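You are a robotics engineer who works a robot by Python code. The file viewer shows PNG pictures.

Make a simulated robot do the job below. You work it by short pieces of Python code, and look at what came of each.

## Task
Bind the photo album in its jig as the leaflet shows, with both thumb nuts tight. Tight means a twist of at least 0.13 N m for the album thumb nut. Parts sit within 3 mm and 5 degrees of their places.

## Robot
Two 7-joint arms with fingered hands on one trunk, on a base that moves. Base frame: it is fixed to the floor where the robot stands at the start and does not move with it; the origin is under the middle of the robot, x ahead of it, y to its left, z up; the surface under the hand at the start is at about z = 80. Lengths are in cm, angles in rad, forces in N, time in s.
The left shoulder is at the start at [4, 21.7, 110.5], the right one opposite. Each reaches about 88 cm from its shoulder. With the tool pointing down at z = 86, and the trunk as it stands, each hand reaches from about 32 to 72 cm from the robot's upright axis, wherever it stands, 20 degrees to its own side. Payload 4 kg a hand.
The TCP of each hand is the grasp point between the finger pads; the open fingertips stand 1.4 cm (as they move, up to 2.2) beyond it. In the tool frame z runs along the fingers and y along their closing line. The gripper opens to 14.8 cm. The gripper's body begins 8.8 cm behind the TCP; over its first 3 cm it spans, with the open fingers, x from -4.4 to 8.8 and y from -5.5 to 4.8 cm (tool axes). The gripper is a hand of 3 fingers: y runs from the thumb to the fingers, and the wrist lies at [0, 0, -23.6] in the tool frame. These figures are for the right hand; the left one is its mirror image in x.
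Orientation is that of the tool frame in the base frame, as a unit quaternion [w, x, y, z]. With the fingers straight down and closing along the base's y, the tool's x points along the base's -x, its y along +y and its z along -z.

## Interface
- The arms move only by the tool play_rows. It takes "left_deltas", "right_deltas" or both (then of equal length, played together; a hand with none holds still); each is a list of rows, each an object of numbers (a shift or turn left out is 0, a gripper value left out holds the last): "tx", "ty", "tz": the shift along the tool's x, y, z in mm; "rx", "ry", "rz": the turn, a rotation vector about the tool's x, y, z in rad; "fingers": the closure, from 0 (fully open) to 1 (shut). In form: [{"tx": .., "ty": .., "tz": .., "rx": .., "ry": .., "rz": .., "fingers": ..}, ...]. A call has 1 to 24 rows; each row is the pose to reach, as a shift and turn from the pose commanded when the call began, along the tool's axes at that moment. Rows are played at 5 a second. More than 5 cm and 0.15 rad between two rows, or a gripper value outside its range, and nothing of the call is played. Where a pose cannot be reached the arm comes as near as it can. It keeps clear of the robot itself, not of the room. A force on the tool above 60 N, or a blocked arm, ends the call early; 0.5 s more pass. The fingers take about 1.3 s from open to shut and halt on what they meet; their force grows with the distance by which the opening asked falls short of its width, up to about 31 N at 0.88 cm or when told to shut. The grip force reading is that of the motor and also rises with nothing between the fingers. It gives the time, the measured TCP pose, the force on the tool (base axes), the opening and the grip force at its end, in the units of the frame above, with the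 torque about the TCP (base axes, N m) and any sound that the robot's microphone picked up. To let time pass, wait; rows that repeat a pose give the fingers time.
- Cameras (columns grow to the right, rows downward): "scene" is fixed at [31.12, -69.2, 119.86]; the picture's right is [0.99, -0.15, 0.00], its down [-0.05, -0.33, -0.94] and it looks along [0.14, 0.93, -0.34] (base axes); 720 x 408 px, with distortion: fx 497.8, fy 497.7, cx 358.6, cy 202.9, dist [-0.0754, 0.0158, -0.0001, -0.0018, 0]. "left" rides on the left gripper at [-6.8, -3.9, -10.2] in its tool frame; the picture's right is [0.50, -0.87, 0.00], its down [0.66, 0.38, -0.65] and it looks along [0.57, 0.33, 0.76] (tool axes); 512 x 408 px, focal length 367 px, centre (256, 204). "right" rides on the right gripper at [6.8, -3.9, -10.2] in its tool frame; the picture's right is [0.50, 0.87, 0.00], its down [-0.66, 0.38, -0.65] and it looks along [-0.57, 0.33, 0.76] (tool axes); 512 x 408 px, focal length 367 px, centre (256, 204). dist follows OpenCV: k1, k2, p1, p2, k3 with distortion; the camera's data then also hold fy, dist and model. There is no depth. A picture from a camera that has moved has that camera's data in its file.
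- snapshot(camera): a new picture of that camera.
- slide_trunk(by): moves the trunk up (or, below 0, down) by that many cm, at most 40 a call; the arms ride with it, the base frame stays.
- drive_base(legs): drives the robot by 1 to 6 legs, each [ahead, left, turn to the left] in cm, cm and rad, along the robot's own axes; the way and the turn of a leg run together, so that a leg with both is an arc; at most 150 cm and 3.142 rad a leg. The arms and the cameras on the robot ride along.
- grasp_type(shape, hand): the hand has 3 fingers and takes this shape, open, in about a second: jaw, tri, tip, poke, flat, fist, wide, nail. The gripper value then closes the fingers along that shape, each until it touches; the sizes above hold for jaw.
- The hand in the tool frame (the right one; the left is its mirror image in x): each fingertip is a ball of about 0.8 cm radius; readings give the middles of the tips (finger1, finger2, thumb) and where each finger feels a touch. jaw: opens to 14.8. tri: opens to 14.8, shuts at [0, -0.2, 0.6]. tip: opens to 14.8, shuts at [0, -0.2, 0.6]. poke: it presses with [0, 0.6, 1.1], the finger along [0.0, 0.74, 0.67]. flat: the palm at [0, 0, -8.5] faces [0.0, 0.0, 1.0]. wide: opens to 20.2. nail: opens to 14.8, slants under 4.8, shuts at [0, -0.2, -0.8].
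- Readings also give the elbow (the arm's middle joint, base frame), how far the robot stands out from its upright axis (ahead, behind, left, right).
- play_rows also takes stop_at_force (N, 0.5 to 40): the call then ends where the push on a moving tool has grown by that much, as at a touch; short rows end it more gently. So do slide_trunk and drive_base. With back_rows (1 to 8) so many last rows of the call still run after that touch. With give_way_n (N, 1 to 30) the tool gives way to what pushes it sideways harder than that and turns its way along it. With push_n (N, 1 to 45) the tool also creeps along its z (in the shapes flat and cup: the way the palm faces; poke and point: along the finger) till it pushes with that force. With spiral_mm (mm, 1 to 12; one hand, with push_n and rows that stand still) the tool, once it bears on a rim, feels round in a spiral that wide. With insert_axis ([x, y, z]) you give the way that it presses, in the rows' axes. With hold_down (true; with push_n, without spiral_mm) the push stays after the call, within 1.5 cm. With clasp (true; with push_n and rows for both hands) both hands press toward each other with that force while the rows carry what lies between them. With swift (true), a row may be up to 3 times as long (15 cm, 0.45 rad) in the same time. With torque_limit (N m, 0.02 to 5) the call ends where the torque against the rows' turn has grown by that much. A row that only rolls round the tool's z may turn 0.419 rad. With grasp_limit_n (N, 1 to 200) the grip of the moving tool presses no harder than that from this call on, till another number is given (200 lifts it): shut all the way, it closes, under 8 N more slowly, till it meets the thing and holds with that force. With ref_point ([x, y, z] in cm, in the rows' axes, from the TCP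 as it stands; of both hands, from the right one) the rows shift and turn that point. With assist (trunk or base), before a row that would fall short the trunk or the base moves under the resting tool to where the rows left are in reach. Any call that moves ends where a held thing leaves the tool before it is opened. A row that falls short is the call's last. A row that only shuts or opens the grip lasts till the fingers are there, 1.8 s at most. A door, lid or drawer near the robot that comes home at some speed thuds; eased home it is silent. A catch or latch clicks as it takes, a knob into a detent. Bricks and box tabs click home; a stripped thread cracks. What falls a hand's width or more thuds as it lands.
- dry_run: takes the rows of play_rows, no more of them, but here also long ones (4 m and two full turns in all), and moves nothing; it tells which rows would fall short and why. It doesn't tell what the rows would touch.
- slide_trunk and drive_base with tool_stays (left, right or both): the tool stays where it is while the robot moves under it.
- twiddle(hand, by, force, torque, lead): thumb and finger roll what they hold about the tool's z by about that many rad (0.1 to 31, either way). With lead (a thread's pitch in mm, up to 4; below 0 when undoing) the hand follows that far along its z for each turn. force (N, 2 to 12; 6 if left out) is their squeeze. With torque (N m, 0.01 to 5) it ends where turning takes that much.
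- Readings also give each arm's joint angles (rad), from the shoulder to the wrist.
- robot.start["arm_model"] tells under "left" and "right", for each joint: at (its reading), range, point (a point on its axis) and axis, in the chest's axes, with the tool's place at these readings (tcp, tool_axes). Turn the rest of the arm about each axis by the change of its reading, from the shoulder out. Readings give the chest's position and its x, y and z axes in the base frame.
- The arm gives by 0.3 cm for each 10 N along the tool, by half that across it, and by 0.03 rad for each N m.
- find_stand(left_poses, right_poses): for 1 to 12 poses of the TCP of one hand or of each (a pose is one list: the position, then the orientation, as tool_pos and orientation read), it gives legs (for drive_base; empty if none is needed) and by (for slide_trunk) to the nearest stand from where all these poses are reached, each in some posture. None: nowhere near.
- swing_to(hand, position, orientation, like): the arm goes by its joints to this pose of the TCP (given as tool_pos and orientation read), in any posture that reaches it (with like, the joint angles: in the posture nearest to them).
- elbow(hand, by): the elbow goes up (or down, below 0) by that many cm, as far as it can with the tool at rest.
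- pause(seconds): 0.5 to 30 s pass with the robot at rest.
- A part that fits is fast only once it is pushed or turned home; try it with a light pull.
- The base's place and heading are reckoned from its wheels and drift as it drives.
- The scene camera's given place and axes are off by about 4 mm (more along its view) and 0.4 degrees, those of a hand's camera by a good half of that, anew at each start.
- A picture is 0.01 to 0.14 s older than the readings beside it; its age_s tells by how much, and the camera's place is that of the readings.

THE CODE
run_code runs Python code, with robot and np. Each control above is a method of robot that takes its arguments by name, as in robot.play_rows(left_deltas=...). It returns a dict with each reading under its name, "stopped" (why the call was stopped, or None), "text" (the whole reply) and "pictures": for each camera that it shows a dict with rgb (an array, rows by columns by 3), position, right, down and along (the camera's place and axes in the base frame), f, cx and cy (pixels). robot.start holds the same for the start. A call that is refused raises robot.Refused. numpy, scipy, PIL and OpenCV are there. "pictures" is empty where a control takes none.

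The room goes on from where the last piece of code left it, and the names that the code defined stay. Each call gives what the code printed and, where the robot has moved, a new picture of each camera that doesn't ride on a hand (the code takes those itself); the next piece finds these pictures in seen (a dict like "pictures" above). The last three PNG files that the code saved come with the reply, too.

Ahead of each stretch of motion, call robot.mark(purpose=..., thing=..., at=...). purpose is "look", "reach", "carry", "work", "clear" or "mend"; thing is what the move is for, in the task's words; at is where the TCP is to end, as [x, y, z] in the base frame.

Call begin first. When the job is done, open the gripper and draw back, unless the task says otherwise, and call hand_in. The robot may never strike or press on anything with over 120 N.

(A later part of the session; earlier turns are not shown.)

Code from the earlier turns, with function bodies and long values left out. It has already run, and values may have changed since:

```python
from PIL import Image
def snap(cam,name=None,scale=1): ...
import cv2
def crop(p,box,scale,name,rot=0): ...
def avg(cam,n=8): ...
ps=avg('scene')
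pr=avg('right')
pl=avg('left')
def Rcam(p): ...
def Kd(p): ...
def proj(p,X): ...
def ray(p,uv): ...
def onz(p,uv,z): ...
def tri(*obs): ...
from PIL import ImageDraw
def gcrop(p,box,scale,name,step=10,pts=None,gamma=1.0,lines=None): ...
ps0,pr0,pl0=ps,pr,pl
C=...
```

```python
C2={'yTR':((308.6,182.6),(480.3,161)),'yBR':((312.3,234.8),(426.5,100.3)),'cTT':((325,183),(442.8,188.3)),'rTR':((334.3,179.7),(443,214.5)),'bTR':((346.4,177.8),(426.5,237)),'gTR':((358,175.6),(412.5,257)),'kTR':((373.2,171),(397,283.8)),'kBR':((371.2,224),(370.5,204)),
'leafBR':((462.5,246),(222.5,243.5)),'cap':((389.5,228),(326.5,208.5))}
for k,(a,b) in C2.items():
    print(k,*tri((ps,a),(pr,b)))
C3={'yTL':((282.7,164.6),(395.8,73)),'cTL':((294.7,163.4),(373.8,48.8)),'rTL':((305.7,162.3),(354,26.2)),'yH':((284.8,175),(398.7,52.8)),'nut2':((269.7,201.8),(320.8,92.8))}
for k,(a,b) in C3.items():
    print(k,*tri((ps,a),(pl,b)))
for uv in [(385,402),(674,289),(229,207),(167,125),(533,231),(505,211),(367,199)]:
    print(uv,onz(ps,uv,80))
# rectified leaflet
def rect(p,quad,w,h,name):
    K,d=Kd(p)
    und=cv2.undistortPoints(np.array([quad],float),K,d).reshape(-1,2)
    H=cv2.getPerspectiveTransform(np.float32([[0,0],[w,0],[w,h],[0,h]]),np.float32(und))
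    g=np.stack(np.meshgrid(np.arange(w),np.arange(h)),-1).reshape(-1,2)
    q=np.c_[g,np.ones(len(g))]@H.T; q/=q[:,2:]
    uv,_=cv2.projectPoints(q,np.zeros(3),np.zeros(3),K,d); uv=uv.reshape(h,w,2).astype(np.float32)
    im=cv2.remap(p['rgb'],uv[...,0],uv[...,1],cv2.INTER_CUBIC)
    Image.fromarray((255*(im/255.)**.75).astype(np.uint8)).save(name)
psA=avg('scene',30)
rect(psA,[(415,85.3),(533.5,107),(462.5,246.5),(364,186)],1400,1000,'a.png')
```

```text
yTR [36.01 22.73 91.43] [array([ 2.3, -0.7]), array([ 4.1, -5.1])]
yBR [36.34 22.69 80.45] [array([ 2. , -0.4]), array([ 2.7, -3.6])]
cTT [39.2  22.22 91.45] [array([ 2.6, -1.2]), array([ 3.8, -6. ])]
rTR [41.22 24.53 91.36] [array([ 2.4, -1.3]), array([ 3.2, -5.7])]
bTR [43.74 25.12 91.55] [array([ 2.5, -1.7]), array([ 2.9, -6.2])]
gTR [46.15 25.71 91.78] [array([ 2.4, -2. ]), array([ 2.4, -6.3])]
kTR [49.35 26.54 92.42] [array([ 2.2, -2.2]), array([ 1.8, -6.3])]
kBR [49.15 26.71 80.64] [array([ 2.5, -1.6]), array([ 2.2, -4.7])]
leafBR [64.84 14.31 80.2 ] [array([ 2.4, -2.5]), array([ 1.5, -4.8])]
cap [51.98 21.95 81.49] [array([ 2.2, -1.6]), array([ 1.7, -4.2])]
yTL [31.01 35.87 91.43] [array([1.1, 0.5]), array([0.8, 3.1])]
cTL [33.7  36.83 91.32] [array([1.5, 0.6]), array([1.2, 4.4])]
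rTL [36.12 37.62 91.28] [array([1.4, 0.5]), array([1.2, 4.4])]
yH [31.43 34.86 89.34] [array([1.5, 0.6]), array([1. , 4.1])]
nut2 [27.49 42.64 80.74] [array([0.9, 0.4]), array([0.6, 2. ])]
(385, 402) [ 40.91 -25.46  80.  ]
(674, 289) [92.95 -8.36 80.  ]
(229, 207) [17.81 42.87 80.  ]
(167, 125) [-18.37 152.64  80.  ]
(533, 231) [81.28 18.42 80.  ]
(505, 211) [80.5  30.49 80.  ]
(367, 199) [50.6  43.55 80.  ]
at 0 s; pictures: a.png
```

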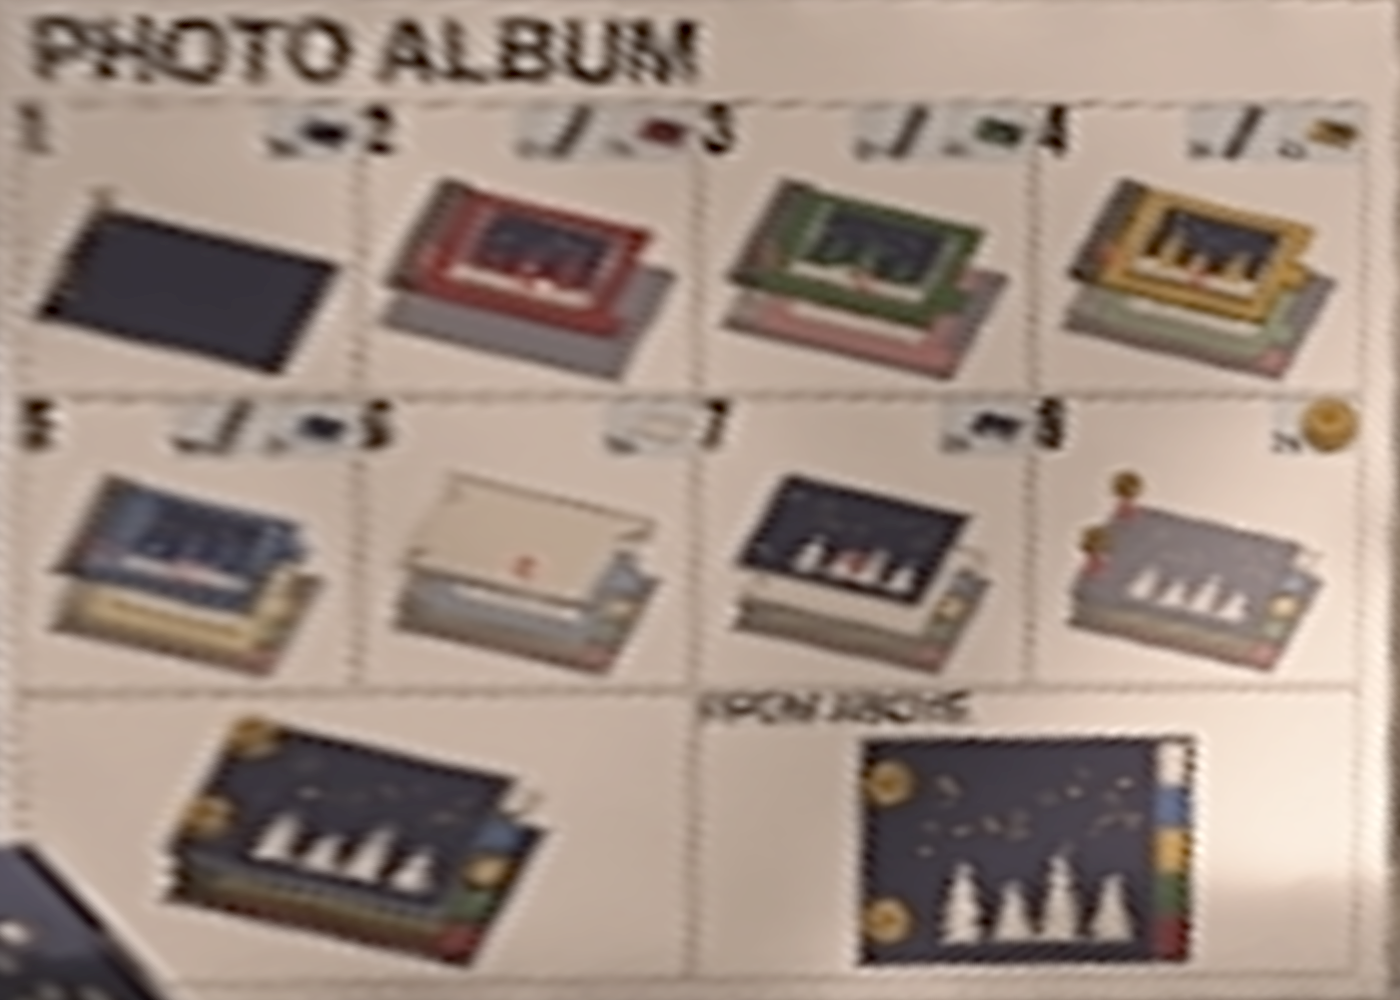

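```python
from scipy.spatial.transform import Rotation as Ro, Slerp
from scipy.optimize import least_squares
TH=np.radians(18.0); O=np.array([40.4,15.6,0.])
RW=Ro.from_euler('z',TH).as_matrix()
def W(u,v,z): return O+RW@np.array([u,v,z],float)
def toW(X): return (np.array(X,float)-O)@RW
def q2R(q): return Ro.from_quat([q[1],q[2],q[3],q[0]]).as_matrix()
def R2q(R):
    x,y,z,w=Ro.from_matrix(R).as_quat(); return [float(w),float(x),float(y),float(z)]
def rot(ax,deg): return Ro.from_rotvec(np.array(ax,float)/np.linalg.norm(ax)*np.radians(deg)).as_matrix()
AM=robot.start['arm_model']
CH=np.array(robot.start['chest position']); CA=np.array(robot.start['chest axes']).T
def fk(h,q,all=False):
    m=AM[h];R=np.eye(3);t=np.zeros(3);pts=[]
    for i in range(7):
        a=np.array(m['axis'][i]);a/=np.linalg.norm(a);p=np.array(m['point'][i])
        pts.append(CH+CA@(R@p+t))
        Ri=Ro.from_rotvec(a*(q[i]-m['at'][i])).as_matrix()
        t=R@(p-Ri@p)+t;R=R@Ri
    P=CH+CA@(R@np.array(m['tcp'])+t);Rt=CA@R@np.array(m['tool_axes']).T
    return (P,Rt,pts) if all else (P,Rt)
def ik(h,P,R,q0,w=0.02):
    lo,hi=np.array(AM[h]['range']).T
    def f(q):
        p,r=fk(h,q);return np.r_[p-P,20*Ro.from_matrix(r@R.T).as_rotvec(),w*(q-q0)]
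    s=least_squares(f,np.clip(q0,lo+.011,hi-.011),bounds=(lo+.01,hi-.01))
    return s.x,np.linalg.norm(s.fun[:6])
print(fk('right',robot.start['right_joint angles']),fk('left',robot.start['left_joint angles']))
U,V,Z=np.eye(3)
def R_rack(al): return RW@rot(U,-al)@np.c_[Z,U,V]
def R_flat(al,be): return RW@rot(U,-be)@rot(V,90)@rot(U,-al)@np.c_[Z,U,V]
R_down=RW@np.c_[U,-V,-Z]
R_down2=RW@np.c_[-U,V,-Z]
print(RW.T@R_rack(10),RW.T@R_flat(10,10))
def follow(h,q,A,B,n=12):
    sl=Slerp([0,1],Ro.from_matrix([A[1],B[1]]));worst=0
    for s in np.linspace(0,1,n)[1:]:
        q,e=ik(h,A[0]+(B[0]-A[0])*s,sl(s).as_matrix(),q,w=.2);worst=max(worst,e)
    return q,worst
q=np.array(robot.start['right_joint angles']);cur=(np.array(robot.start['right_tool_pos']),q2R(robot.start['right_orientation']))
seq=[('pre',W(3.8,3,91),R_rack(10)),('grip',W(3.8,8.5,89),R_rack(10)),('out',W(3.8,-9,95),R_rack(10)),('flat',W(3,-12,87),R_flat(10,10)),('low',W(3,-12,85.5),R_flat(10,16)),('sp',W(-1,-22,84),R_down),('posts',W(0,0,86),R_down),('pre',W(8.8,3,91),R_rack(10))]
for n,P,R in seq:
    q,e=follow('right',q,cur,(P,R));cur=(P,R);print(n,q,round(e,2),'elbow',fk('right',q,True)[2][3])
print(robot.find_stand(right_poses=[list(map(float,P))+R2q(R) for n,P,R in seq]))
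```

```text
(array([ 37.56,   4.06, 104.93]), array([[-1.,  0.,  0.],
       [ 0.,  1.,  0.],
       [-0.,  0., -1.]])) (array([ 39.82,  43.93, 111.79]), array([[-1.,  0.,  0.],
       [ 0.,  1.,  0.],
       [-0.,  0., -1.]]))
[[ 0.    1.    0.  ]
 [ 0.17 -0.    0.98]
 [ 0.98  0.   -0.17]] [[ 0.98  0.   -0.17]
 [ 0.17 -0.17  0.97]
 [-0.03 -0.98 -0.17]]
pre [ 1.25  0.24 -1.57  1.45 -0.65  0.76  2.99] 0.0 elbow [ 38.24 -27.37  99.  ]
grip [ 1.21  0.11 -1.6   1.37 -0.63  0.68  2.99] 0.0 elbow [ 38.22 -22.78  97.67]
out [ 1.33  0.47 -1.54  1.48 -0.63  1.02  2.89] 0.0 elbow [ 36.81 -35.67 102.42]
flat [ 1.23 -0.11 -2.56  0.04 -0.62  2.82  2.99] 5.59 elbow [ 37.1  -15.95  96.06]
low [ 1.24 -0.12 -2.56  0.04 -0.69  2.8   2.99] 5.87 elbow [ 37.23 -15.83  96.41]
sp [ 1.5  -0.25 -2.56  0.04 -1.82  2.85  2.99] 16.02 elbow [ 38.61 -10.91 105.56]
posts [ 1.48 -0.39 -1.19  0.04 -2.85  2.85  2.99] 22.19 elbow [ 36.6   -5.16 108.75]
pre [ 1.27 -0.35 -1.4   0.04 -1.08  1.97  2.25] 20.92 elbow [ 35.92  -6.36 101.3 ]
{'stopped': None, 'text': 'legs: [[0.0, 0.0, 0.262]]\nby: 0.0', 'legs': [[0.0, 0.0, 0.262]], 'by': 0.0, 'pictures': {}}
at 0 s; pictures: scene
```

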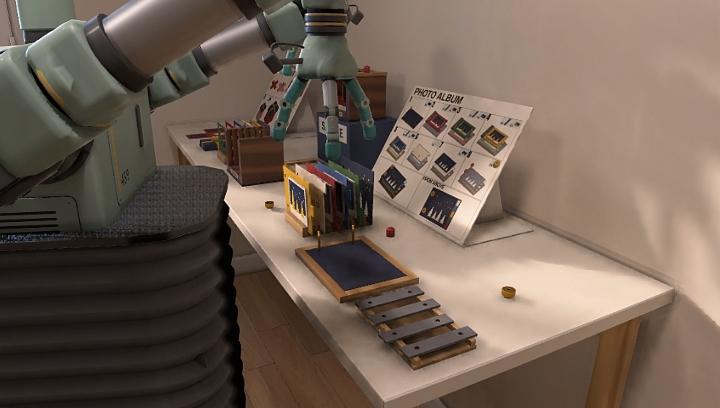

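```python
rng=np.random.default_rng(0)
def ik_q3(h,P,R,q0,q3):
    lo,hi=np.array(AM[h]['range']).T
    lo=lo.copy();hi=hi.copy();lo[[4,5,6]]=-7;hi[[4,5,6]]=7
    def f(q):
        p,r=fk(h,q);return np.r_[p-P,20*Ro.from_matrix(r@R.T).as_rotvec(),20*(q[2]-q3)]
    s=least_squares(f,np.clip(q0,lo+.011,hi-.011),bounds=(lo+.01,hi-.01))
    q=s.x.copy();q[4:]=(q[4:]+np.pi)%(2*np.pi)-np.pi
    return q,np.linalg.norm(s.fun)
def sols(h,P,R,q3s):
    for q3 in q3s:
        out=[]
        for k in range(8):
            q0=np.array([1.4,.3,q3,1.4,rng.uniform(-3,3),rng.uniform(.5,2.5)*(-1)**k,rng.uniform(-3,3)])
            q,e=ik_q3(h,P,R,q0,q3)
            if e<.05 and not any(np.abs(q-o).max()<.05 for o in out): out.append(q)
        for q in sorted(out,key=lambda q:q[5]): print('   ',q,'elbow',fk(h,q,True)[2][3])
seq2=seq[1:4]+[seq[5],seq[6],('sp2',W(-1,-22,84),R_down2),('posts2',W(0,0,86),R_down2)]
for n,P,R in seq2:
    print(n);sols('right',P,R,[-1.2,-1.6,-2.0])
```

```text
grip
    [ 0.97  0.07 -1.2   1.37  2.34 -0.94  0.64] elbow [ 34.8  -21.43  90.8 ]
    [ 0.97  0.07 -1.2   1.37 -1.3   0.94 -3.01] elbow [ 34.79 -21.43  90.79]
    [ 1.22  0.11 -1.6   1.37  2.87 -0.68  0.2 ] elbow [ 38.25 -22.77  97.74]
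    [ 1.22  0.11 -1.6   1.37 -0.63  0.68  2.99] elbow [ 38.25 -22.77  97.74]
    [ 1.46  0.06 -2.    1.37 -2.6  -0.67 -0.39] elbow [ 40.18 -20.96 105.2 ]
    [ 1.46  0.06 -2.    1.38  0.2   0.67  2.4 ] elbow [ 40.18 -20.97 105.2 ]
out
    [ 1.13  0.44 -1.2   1.48  2.75 -1.16  0.58] elbow [ 35.38 -34.61  96.9 ]
    [ 1.13  0.44 -1.2   1.48 -1.03  1.16  3.09] elbow [ 35.38 -34.62  96.9 ]
    [ 1.36  0.47 -1.6   1.48  3.12 -1.    0.23] elbow [ 37.06 -35.66 103.48]
    [ 1.36  0.47 -1.6   1.48 -0.55  1.    2.84] elbow [ 37.05 -35.67 103.47]
    [ 1.59  0.42 -2.    1.48 -2.68 -0.99 -0.14] elbow [ 38.36 -34.24 110.12]
    [ 1.59  0.43 -2.    1.48 -0.06  0.99  2.48] elbow [ 38.35 -34.25 110.12]
flat
    [ 1.05  0.34 -1.2   1.13  2.95 -1.61  2.06] elbow [ 35.19 -31.33  94.04]
    [ 1.05  0.34 -1.2   1.13 -1.16  1.61 -2.04] elbow [ 35.18 -31.35  94.03]
    [ 1.24  0.37 -1.6   1.13 -3.03 -1.47  1.8 ] elbow [ 37.08 -32.19  98.99]
    [ 1.24  0.37 -1.6   1.13 -0.74  1.47 -2.19] elbow [ 37.07 -32.2   98.99]
    [ 1.42  0.33 -2.    1.13 -2.66 -1.44  1.55] elbow [ 38.75 -31.04 103.98]
    [ 1.42  0.33 -2.    1.13 -0.34  1.44 -2.42] elbow [ 38.74 -31.05 103.98]
sp
    [ 1.23  0.34 -1.2   1.79  2.22 -2.4  -2.76] elbow [ 37.7  -31.11  99.9 ]
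    [ 1.23  0.34 -1.2   1.79 -2.75  2.4  -1.44] elbow [ 37.7  -31.11  99.9 ]
    [ 1.52  0.38 -1.6   1.79  2.11 -1.86 -3.02] elbow [ 38.88 -32.56 108.75]
    [ 1.52  0.38 -1.6   1.79 -2.22  1.86 -1.06] elbow [ 38.88 -32.57 108.75]
    [ 1.81  0.32 -2.    1.79  2.12 -1.4   3.05] elbow [ 38.76 -30.59 117.66]
    [ 1.81  0.32 -2.    1.79 -1.82  1.4  -0.89] elbow [ 38.76 -30.6  117.66]
posts
    [ 1.24 -0.23 -1.2   1.47  2.21 -2.56 -2.44] elbow [ 37.27 -10.53 100.18]
    [ 1.24 -0.23 -1.2   1.47 -3.    2.56 -1.36] elbow [ 37.27 -10.54 100.18]
    [ 1.57 -0.18 -1.6   1.47  2.17 -1.87 -2.79] elbow [ 39.36 -12.31 110.37]
    [ 1.57 -0.18 -1.6   1.47 -2.17  1.87 -0.84] elbow [ 39.37 -12.32 110.38]
    [ 1.9  -0.25 -2.    1.47  2.35 -1.33 -3.1 ] elbow [ 37.19  -9.92 120.49]
    [ 1.9  -0.25 -2.    1.47 -1.54  1.33 -0.7 ] elbow [ 37.2   -9.93 120.49]
sp2
    [ 1.23  0.34 -1.2   1.79  2.22 -2.4   0.38] elbow [ 37.71 -31.1   99.91]
    [ 1.23  0.34 -1.2   1.79 -2.75  2.4   1.7 ] elbow [ 37.7  -31.11  99.91]
    [ 1.52  0.38 -1.6   1.79  2.11 -1.86  0.12] elbow [ 38.88 -32.55 108.75]
    [ 1.52  0.38 -1.6   1.79 -2.22  1.86  2.08] elbow [ 38.88 -32.56 108.75]
    [ 1.81  0.32 -2.    1.79  2.12 -1.4  -0.09] elbow [ 38.76 -30.59 117.65]
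    [ 1.81  0.32 -2.    1.79 -1.81  1.4   2.25] elbow [ 38.76 -30.6  117.65]
posts2
    [ 1.24 -0.23 -1.2   1.47  2.2  -2.56  0.7 ] elbow [ 37.27 -10.53 100.19]
    [ 1.24 -0.23 -1.2   1.47 -3.    2.56  1.78] elbow [ 37.27 -10.53 100.19]
    [ 1.57 -0.18 -1.6   1.46  2.17 -1.87  0.35] elbow [ 39.36 -12.31 110.37]
    [ 1.57 -0.18 -1.6   1.47 -2.17  1.87  2.3 ] elbow [ 39.37 -12.32 110.38]
    [ 1.9  -0.25 -2.    1.46  2.35 -1.33  0.04] elbow [ 37.19  -9.92 120.48]
    [ 1.9  -0.25 -2.    1.47 -1.54  1.33  2.44] elbow [ 37.2   -9.93 120.48]
at 0 s; pictures: none, as the robot has not moved
```

```python
CH0,CA0=CH.copy(),CA.copy()
def setbase(a,l,t,dz=0):
    global CH,CA
    Rz=Ro.from_euler('z',t).as_matrix()
    CH=Rz@CH0+RW@np.array([a,l,dz]);CA=Rz@CA0
def show(h,n,P,R,q3s,q0):
    for q3 in q3s:
        qq=np.array(q0,float);qq[2]=q3
        q,e=ik_q3(h,P,R,qq,q3)
        if h=='right' and q[6]>1.5:q[6]-=2*np.pi
        print('  ',n,q,'e',round(e,2),'elbowW',toW(fk(h,q,True)[2][3]))
for b in [(0,0,TH),(0,8,TH),(0,-8,TH)]:
    setbase(*b)
    for al in (15,25):
        print(b,al)
        show('right','grip',W(3.8,8.5,88),R_rack(al),[-1.2,-1.5],[1,.1,0,1.4,-1.2,.9,-3])
        show('right','gripK',W(12,8.5,88),R_rack(al),[-1.2,-1.5],[1,.1,0,1.4,-1.2,.9,-3])
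        show('right','out',W(3.8,-9,95),R_rack(al),[-1.2,-1.5],[1,.1,0,1.4,-1.2,.9,-3])
        show('right','flat',W(2,-12,87),R_flat(al,10),[-1.5],[1,.1,0,1.4,-1,1.5,-2])
    show('right','sp4',W(-1,-34,82),R_down,[-1.6],[1,.1,0,1.4,-2,1.8,-1])
    show('right','posts',W(0,0,83),R_down,[-1.6],[1,.1,0,1.4,-2,1.8,-1])
setbase(0,0,0)
```

```text
(0, 0, np.float64(0.3141592653589793)) 15
   grip [ 0.96  0.47 -1.2   1.71 -1.41  0.7  -2.65] e 0.0 elbowW [-10.92 -37.94  92.03]
   grip [ 1.16  0.51 -1.5   1.71 -0.99  0.46 -2.82] e 0.0 elbowW [ -8.62 -39.09  97.36]
   gripK [ 1.06  0.35 -1.2   1.32 -1.17  0.88 -3.02] e 0.0 elbowW [ -7.95 -33.84  94.34]
   gripK [ 1.22  0.38 -1.5   1.32 -0.74  0.72 -3.2 ] e 0.0 elbowW [ -6.33 -34.84  98.79]
   out [ 1.1   0.9  -1.2   1.82 -0.97  0.91 -3.01] e 0.0 elbowW [-16.6  -50.86 100.22]
   out [ 1.31  0.93 -1.5   1.82 -0.69  0.8  -3.18] e 0.0 elbowW [-15.78 -51.44 104.38]
   flat [ 1.14  0.82 -1.5   1.46 -0.71  1.35 -2.13] e 0.0 elbowW [-14.52 -48.56  99.31]
(0, 0, np.float64(0.3141592653589793)) 25
   grip [ 1.03  0.44 -1.2   1.75 -1.7   0.86 -2.4 ] e 0.0 elbowW [ -9.37 -37.2   94.03]
   grip [ 1.24  0.49 -1.5   1.75 -1.41  0.58 -2.4 ] e 0.0 elbowW [ -7.39 -38.41  99.74]
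   gripK [ 1.13  0.34 -1.2   1.36 -1.45  0.97 -2.77] e 0.0 elbowW [ -6.88 -33.4   96.29]
   gripK [ 1.29  0.37 -1.5   1.36 -1.07  0.76 -2.87] e 0.0 elbowW [ -5.49 -34.44 101.03]
   out [ 1.18  0.88 -1.2   1.86 -1.23  1.   -2.77] e 0.0 elbowW [-15.41 -50.45 102.  ]
   out [ 1.39  0.91 -1.5   1.86 -0.98  0.84 -2.88] e 0.0 elbowW [-14.93 -51.06 106.36]
   flat [ 1.16  0.7  -1.5   1.26 -0.86  1.67 -2.25] e 0.0 elbowW [-11.79 -45.26  98.95]
   sp4 [ 1.46  1.08 -1.6   2.02 -2.23  1.79 -1.18] e 0.0 elbowW [-19.5  -54.77 108.34]
   posts [ 1.49  0.18 -1.6   1.75 -2.25  1.87 -0.59] e 0.0 elbowW [ -2.97 -27.77 107.62]
(0, 8, np.float64(0.3141592653589793)) 15
   grip [ 0.96  0.66 -1.2   1.76 -1.19  0.76 -2.88] e 0.0 elbowW [-13.59 -36.14  93.92]
   grip [ 1.16  0.69 -1.5   1.76 -0.8   0.58 -3.08] e 0.0 elbowW [-11.72 -37.04  98.72]
   gripK [ 1.06  0.52 -1.2   1.37 -1.07  0.98 -3.15] e 0.0 elbowW [ -9.87 -31.63  95.3 ]
   gripK [ 1.22  0.55 -1.5   1.37 -0.7   0.84 -3.32] e 0.0 elbowW [ -8.48 -32.49  99.55]
   out [ 1.1   1.04 -1.2   1.73 -0.86  1.11 -3.26] e 0.0 elbowW [-20.19 -46.09 102.  ]
   out [ 1.31  1.06 -1.5   1.73 -0.66  1.04 -3.39] e 0.0 elbowW [-19.58 -46.47 105.4 ]
   flat [ 1.14  0.91 -1.5   1.33 -0.78  1.61 -2.3 ] e 0.0 elbowW [-16.76 -43.06 100.38]
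(0, 8, np.float64(0.3141592653589793)) 25
   grip [ 1.04  0.64 -1.2   1.81 -1.49  0.87 -2.59] e 0.0 elbowW [-12.17 -35.69  95.74]
   grip [ 1.24  0.68 -1.5   1.81 -1.2   0.65 -2.67] e 0.0 elbowW [-10.61 -36.64 100.86]
   gripK [ 1.12  0.51 -1.2   1.42 -1.33  1.03 -2.91] e 0.0 elbowW [ -8.89 -31.42  97.13]
   gripK [ 1.29  0.54 -1.5   1.42 -0.99  0.85 -3.02] e 0.0 elbowW [ -7.72 -32.32 101.65]
   out [ 1.18  1.03 -1.2   1.77 -1.09  1.16 -3.04] e 0.0 elbowW [-19.36 -45.95 103.55]
   out [ 1.39  1.06 -1.5   1.77 -0.9   1.05 -3.14] e 0.0 elbowW [-19.03 -46.35 107.09]
   flat [ 1.17  0.79 -1.5   1.14 -0.97  1.94 -2.45] e 0.0 elbowW [-13.59 -39.81  99.79]
   sp4 [ 1.46  1.22 -1.6   1.91 -2.19  1.76 -1.42] e 0.0 elbowW [-24.14 -49.34 108.85]
   posts [ 1.49  0.4  -1.6   1.91 -2.25  1.87 -0.65] e 0.0 elbowW [ -4.63 -27.54 107.74]
(0, -8, np.float64(0.3141592653589793)) 15
   grip [ 0.96  0.26 -1.2   1.6  -1.6   0.68 -2.5 ] e 0.0 elbowW [ -9.18 -38.81  90.83]
   grip [ 1.16  0.31 -1.5   1.6  -1.19  0.41 -2.6 ] e 0.0 elbowW [ -6.49 -40.15  96.43]
   gripK [ 1.07  0.16 -1.2   1.2  -1.26  0.83 -2.94] e 0.0 elbowW [ -6.72 -35.02  94.06]
   gripK [ 1.22  0.19 -1.5   1.2  -0.79  0.66 -3.12] e 0.0 elbowW [ -4.98 -36.05  98.37]
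   out [ 1.1   0.72 -1.2   1.85 -1.16  0.77 -2.73] e 0.0 elbowW [-12.76 -54.11  98.3 ]
   out [ 1.31  0.76 -1.5   1.85 -0.81  0.6  -2.93] e 0.0 elbowW [-11.66 -54.95 103.27]
   flat [ 1.14  0.68 -1.5   1.51 -0.69  1.13 -1.99] e 0.0 elbowW [-11.8  -52.74  98.03]
(0, -8, np.float64(0.3141592653589793)) 25
   grip [ 1.03  0.24 -1.2   1.63 -1.86  0.87 -2.29] e 0.0 elbowW [ -7.67 -37.86  93.01]
   grip [ 1.24  0.28 -1.5   1.63 -1.58  0.56 -2.22] e 0.0 elbowW [ -5.29 -39.27  99.01]
   gripK [ 1.14  0.14 -1.2   1.23 -1.54  0.93 -2.7 ] e 0.0 elbowW [ -5.71 -34.41  96.12]
   gripK [ 1.29  0.18 -1.5   1.23 -1.13  0.71 -2.78] e 0.0 elbowW [ -4.18 -35.49 100.72]
   out [ 1.19  0.7  -1.2   1.87 -1.43  0.91 -2.5 ] e 0.0 elbowW [-11.34 -53.41 100.38]
   out [ 1.39  0.73 -1.5   1.87 -1.15  0.7  -2.59] e 0.0 elbowW [-10.63 -54.29 105.59]
   flat [ 1.16  0.57 -1.5   1.31 -0.8   1.46 -2.11] e 0.0 elbowW [ -9.56 -49.33  97.97]
   sp4 [ 1.46  0.89 -1.6   2.07 -2.26  1.82 -0.96] e 0.0 elbowW [-14.18 -58.55 107.75]
   posts [ 1.49 -0.03 -1.6   1.53 -2.24  1.87 -0.6 ] e 0.0 elbowW [ -3.03 -27.76 107.62]
at 0 s; pictures: none, as the robot has not moved
```

```python
import pickle
LOG={}
def shot(cam,key,n=6):
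    acc=[]
    for i in range(n):
        r=robot.snapshot(camera=cam);p=r['pictures'][cam];acc.append(p['rgb'].astype(np.float32))
    p=dict(p);p['f32']=np.mean(acc,0);p['rgb']=np.clip(p['f32']+.5,0,255).astype(np.uint8);p['cam']=cam
    p['read']={k:v for k,v in r.items() if k not in('pictures',)}
    p['last']=LAST
    LOG[key]=p;return p
LAST={k:v for k,v in robot.start.items() if k not in('pictures','arm_model')}
for k,p in (('s0',psA),('r0',pr0),('l0',pl0)):
    p['last']=LAST;p['cam']={'s':'scene','r':'right','l':'left'}[k[0]];LOG[k]=p
robot.mark(purpose='reach',thing='red page',at=[float(x) for x in W(3.8,8.5,88)])
r=robot.drive_base(legs=[[0,0,0.315]]);LAST=r
print(r['text'])
a=shot('right','r1');b=shot('left','l1');c=shot('scene','s1')
print(a['read'])
def big(p,name,s=2,gamma=.85):
    Image.fromarray((255*(p['rgb']/255.)**gamma).astype(np.uint8)).resize((p['rgb'].shape[1]*s,p['rgb'].shape[0]*s),Image.BICUBIC).save(name)
big(a,'a.png');big(b,'b.png')
```

```text
time_s: 1.6
left_tool_pos: [24.53, 54.42, 111.36]
left_orientation: [0.0, -0.161, 0.987, -0.001]
left_ft_force: [0.1, 0.0, -0.7]
left_torque: [-0.01, 0.01, -0.02]
left_width: 14.79
left_finger_force: 0.0
left_shape: jaw
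left_fingertips: [[-7.08, 4.14, 0.63], [7.13, 4.07, 0.6], [0.01, -8.16, 0.58]]
left_joint angles: [1.93, -0.168, 1.222, 1.628, 0.175, 2.513, 2.119]
left_elbow: [30.08, 29.34, 124.22]
right_tool_pos: [34.88, 15.99, 104.61]
right_orientation: [-0.001, -0.161, 0.987, -0.001]
right_ft_force: [0.3, -0.8, 0.9]
right_torque: [0.01, 0.01, 0.02]
right_width: 14.8
right_finger_force: 0.1
right_shape: jaw
right_fingertips: [[7.12, 4.1, 0.66], [-7.17, 4.05, 0.66], [0.04, -8.25, 0.63]]
right_joint angles: [2.119, 0.14, -1.642, 1.766, -1.595, 1.789, 2.597]
right_elbow: [40.84, -11.62, 129.47]
trunk travel left (down, up): [-27.5, 23.1]
robot x, y, heading: [0.02, 0.15, 0.322]
stands out: [49.9, 27.6, 50.0, 29.1]
chest position: [0.42, 0.12, 110.45]
chest axes: [[0.9488, 0.3159, -0.0047], [-0.3159, 0.9488, -0.0001], [0.0044, 0.0016, 1.0]]
{'stopped': None, 'text': 'taken', 'taken': ''}
at 2 s; pictures: scene, a.png, b.png
```

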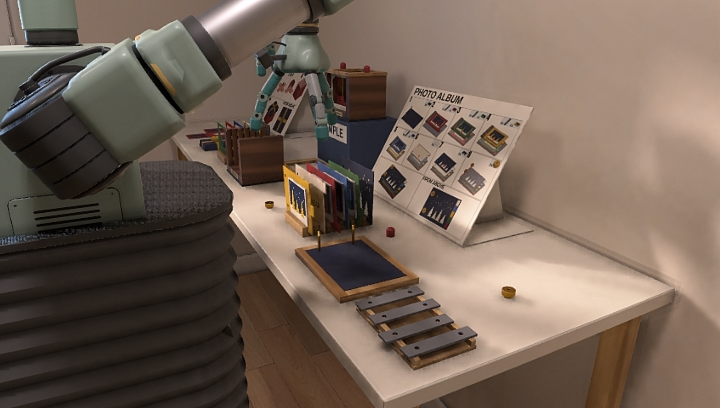

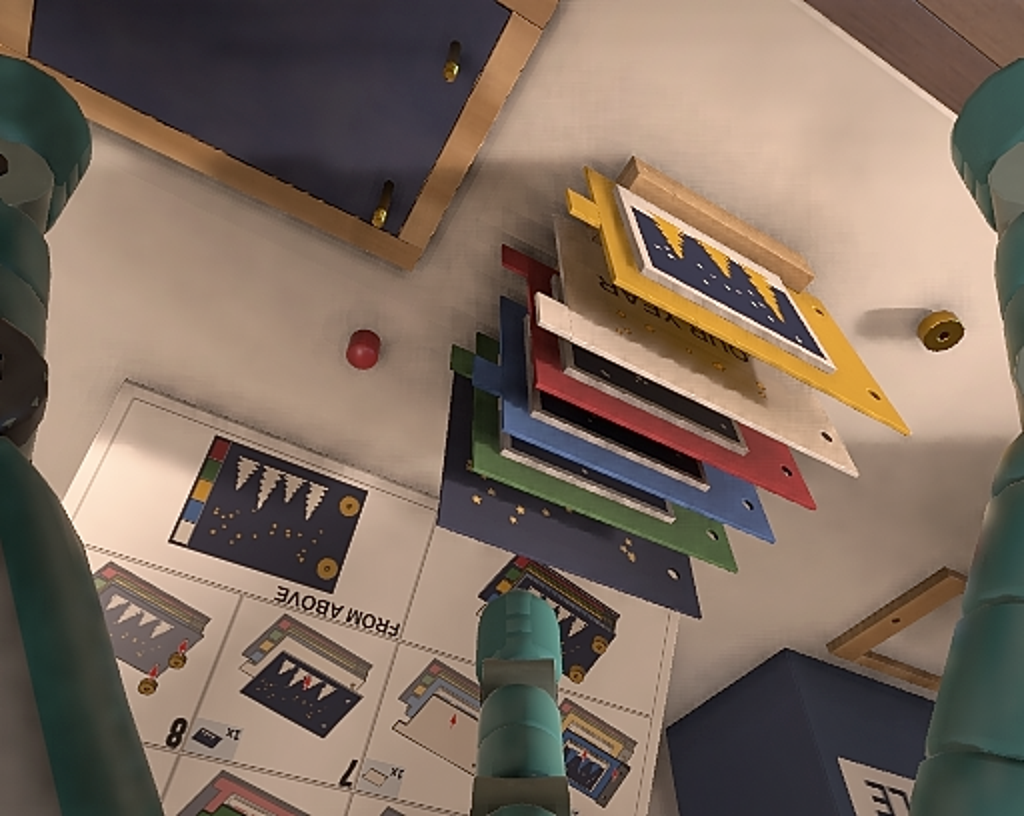

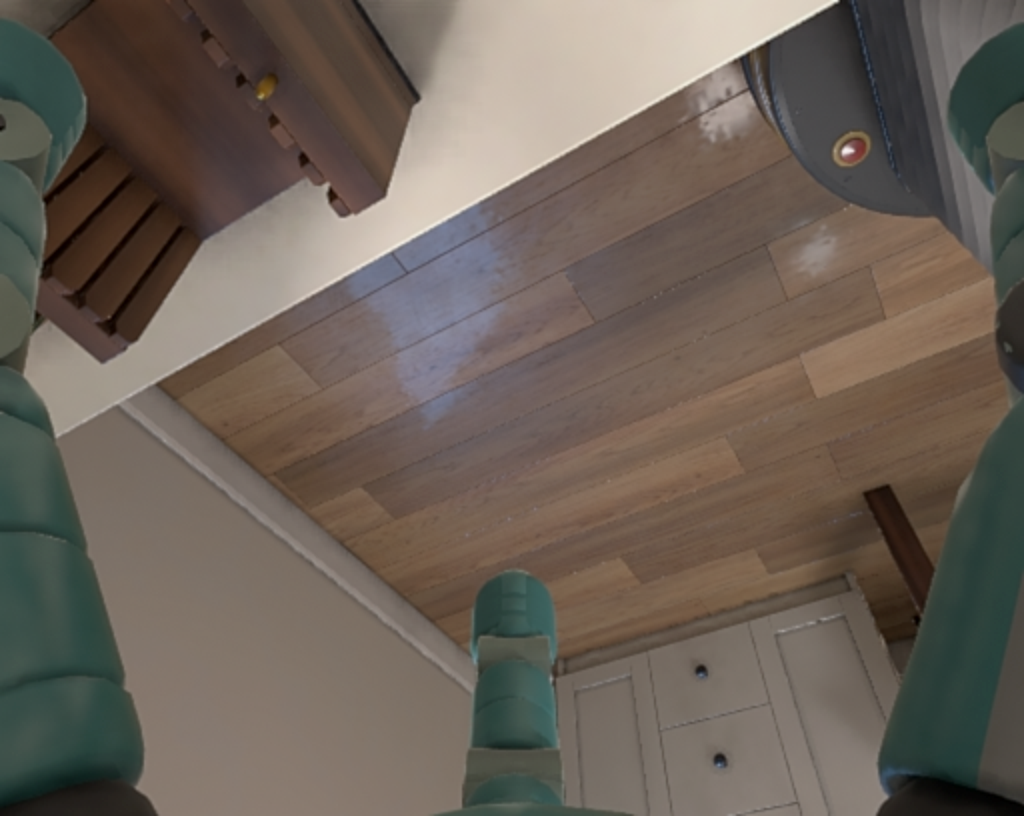

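```python
p=LOG['r1']
im=Image.fromarray((255*(p['rgb']/255.)**.7).astype(np.uint8)).crop((30,260,340,408)).resize((310*5,148*5),Image.BICUBIC).rotate(180);im.save('a.png')
gcrop(p,(205,70,365,310),6,'b.png',gamma=.7)
gcrop(p,(320,130,500,320),7,'c.png',gamma=.7)
```

```text
at 2 s; pictures: a.png, b.png, c.png
```

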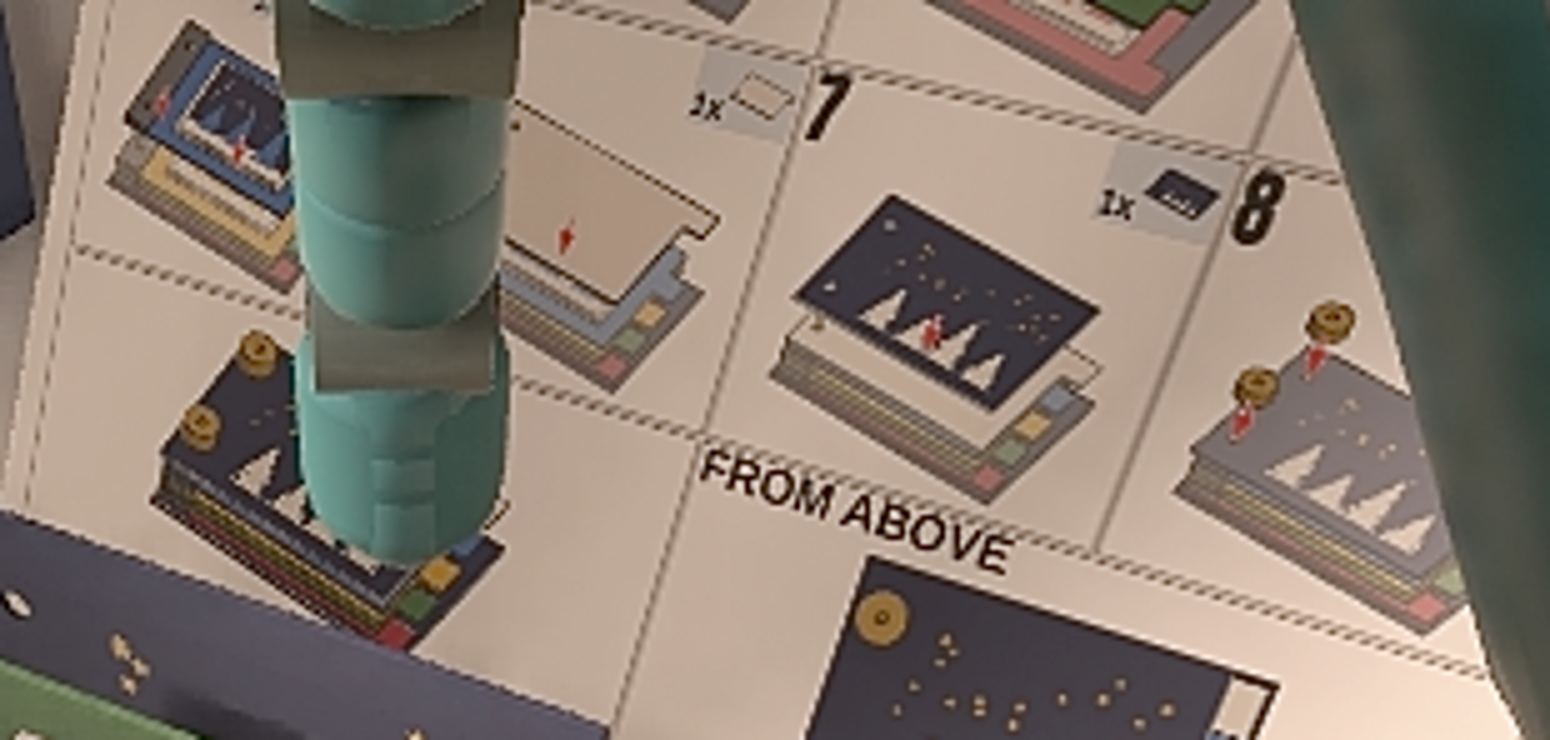

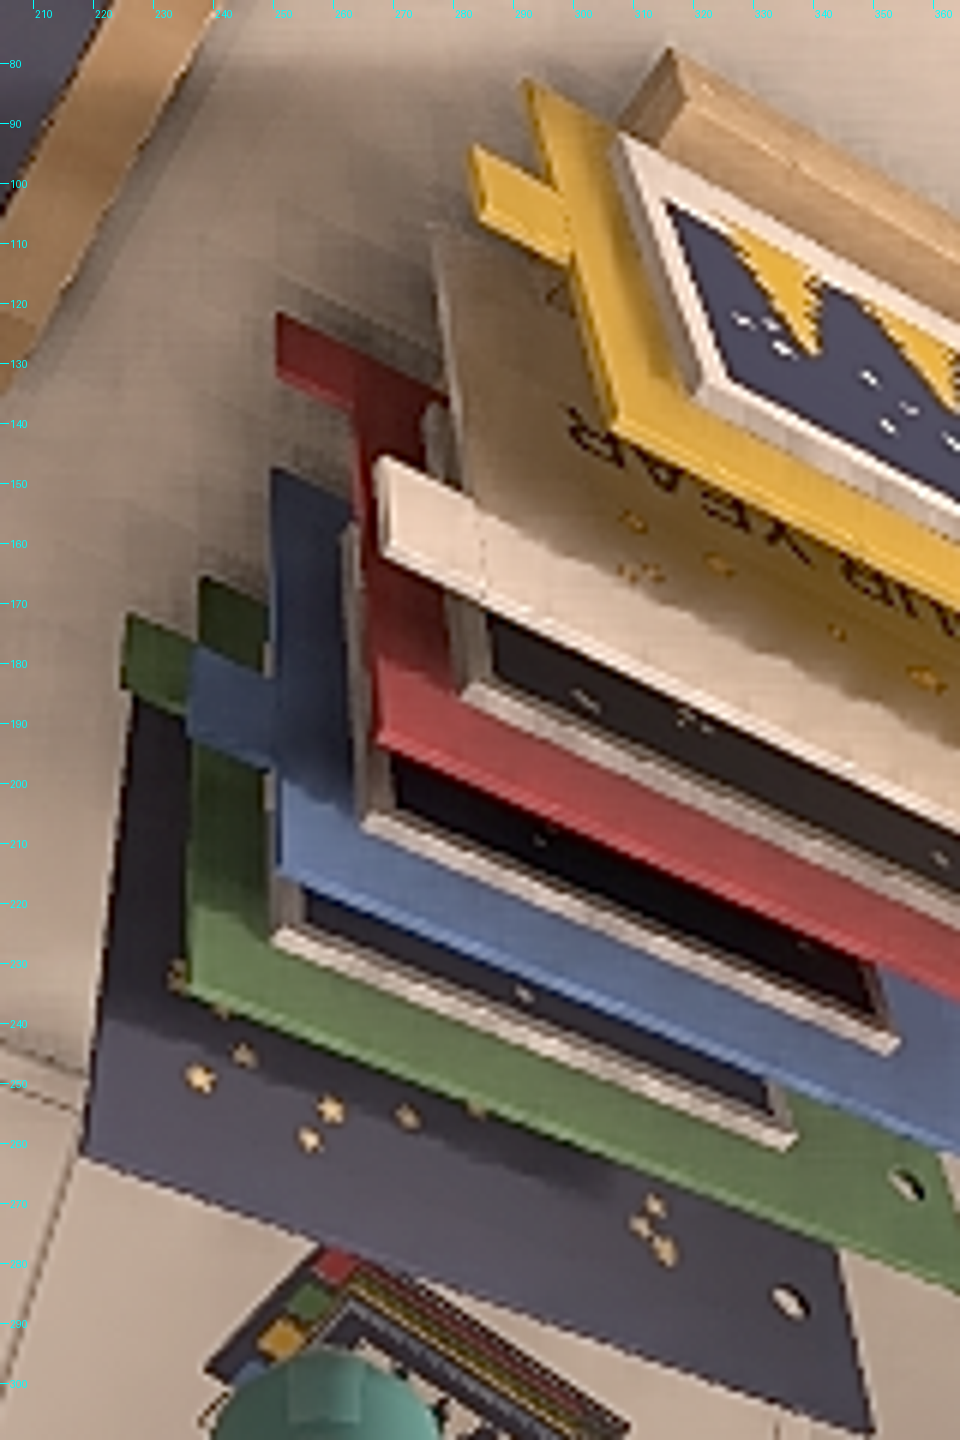

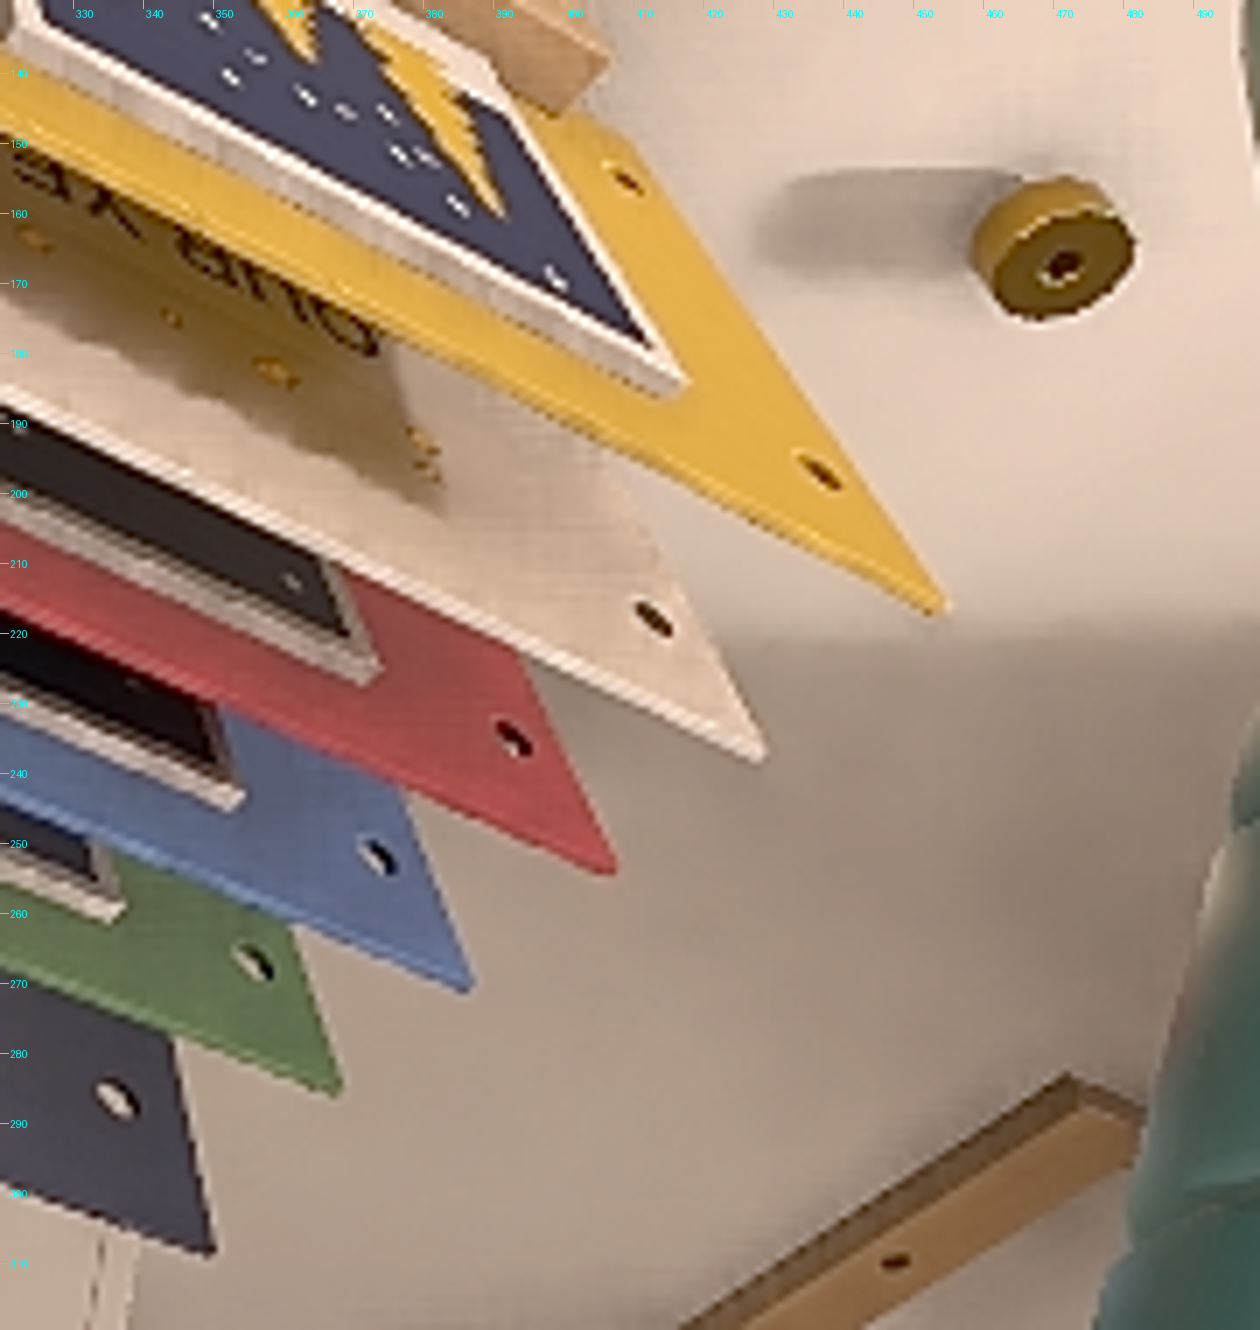

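```python
def toolpose(r,h): return np.array(r[h+'_tool_pos'],float),q2R(r[h+'_orientation'])
for k in ('r0','r1','l0','l1'):
    p=LOG[k];P,R=toolpose(p['last'],p['cam'])
    print(k,R.T@(p['position']-P),np.round((Rcam(p)@R).ravel(),4).tolist())
p=LOG['r1']
gcrop(p,(170,0,290,145),8,'a.png',gamma=.7)
gcrop(p,(0,0,100,60),8,'b.png',gamma=.7)
gcrop(LOG['r0'],(320,20,415,175),8,'c.png',gamma=.7)
```

```text
r0 [  6.82  -4.18 -10.37] [0.4997, 0.8662, 0.0014, -0.6555, 0.3792, -0.6531, -0.5662, 0.3254, 0.7573]
r1 [  6.86  -4.   -10.25] [0.4986, 0.8668, -0.0018, -0.6555, 0.3757, -0.6551, -0.5672, 0.3278, 0.7555]
l0 [ -6.84  -3.98 -10.36] [0.5011, -0.8654, 0.0008, 0.6558, 0.379, -0.6529, 0.5647, 0.3277, 0.7574]
l1 [ -6.74  -3.96 -10.24] [0.5016, -0.8651, 0.0014, 0.6535, 0.3779, -0.6558, 0.5668, 0.3298, 0.7549]
at 2 s; pictures: a.png, b.png, c.png
```

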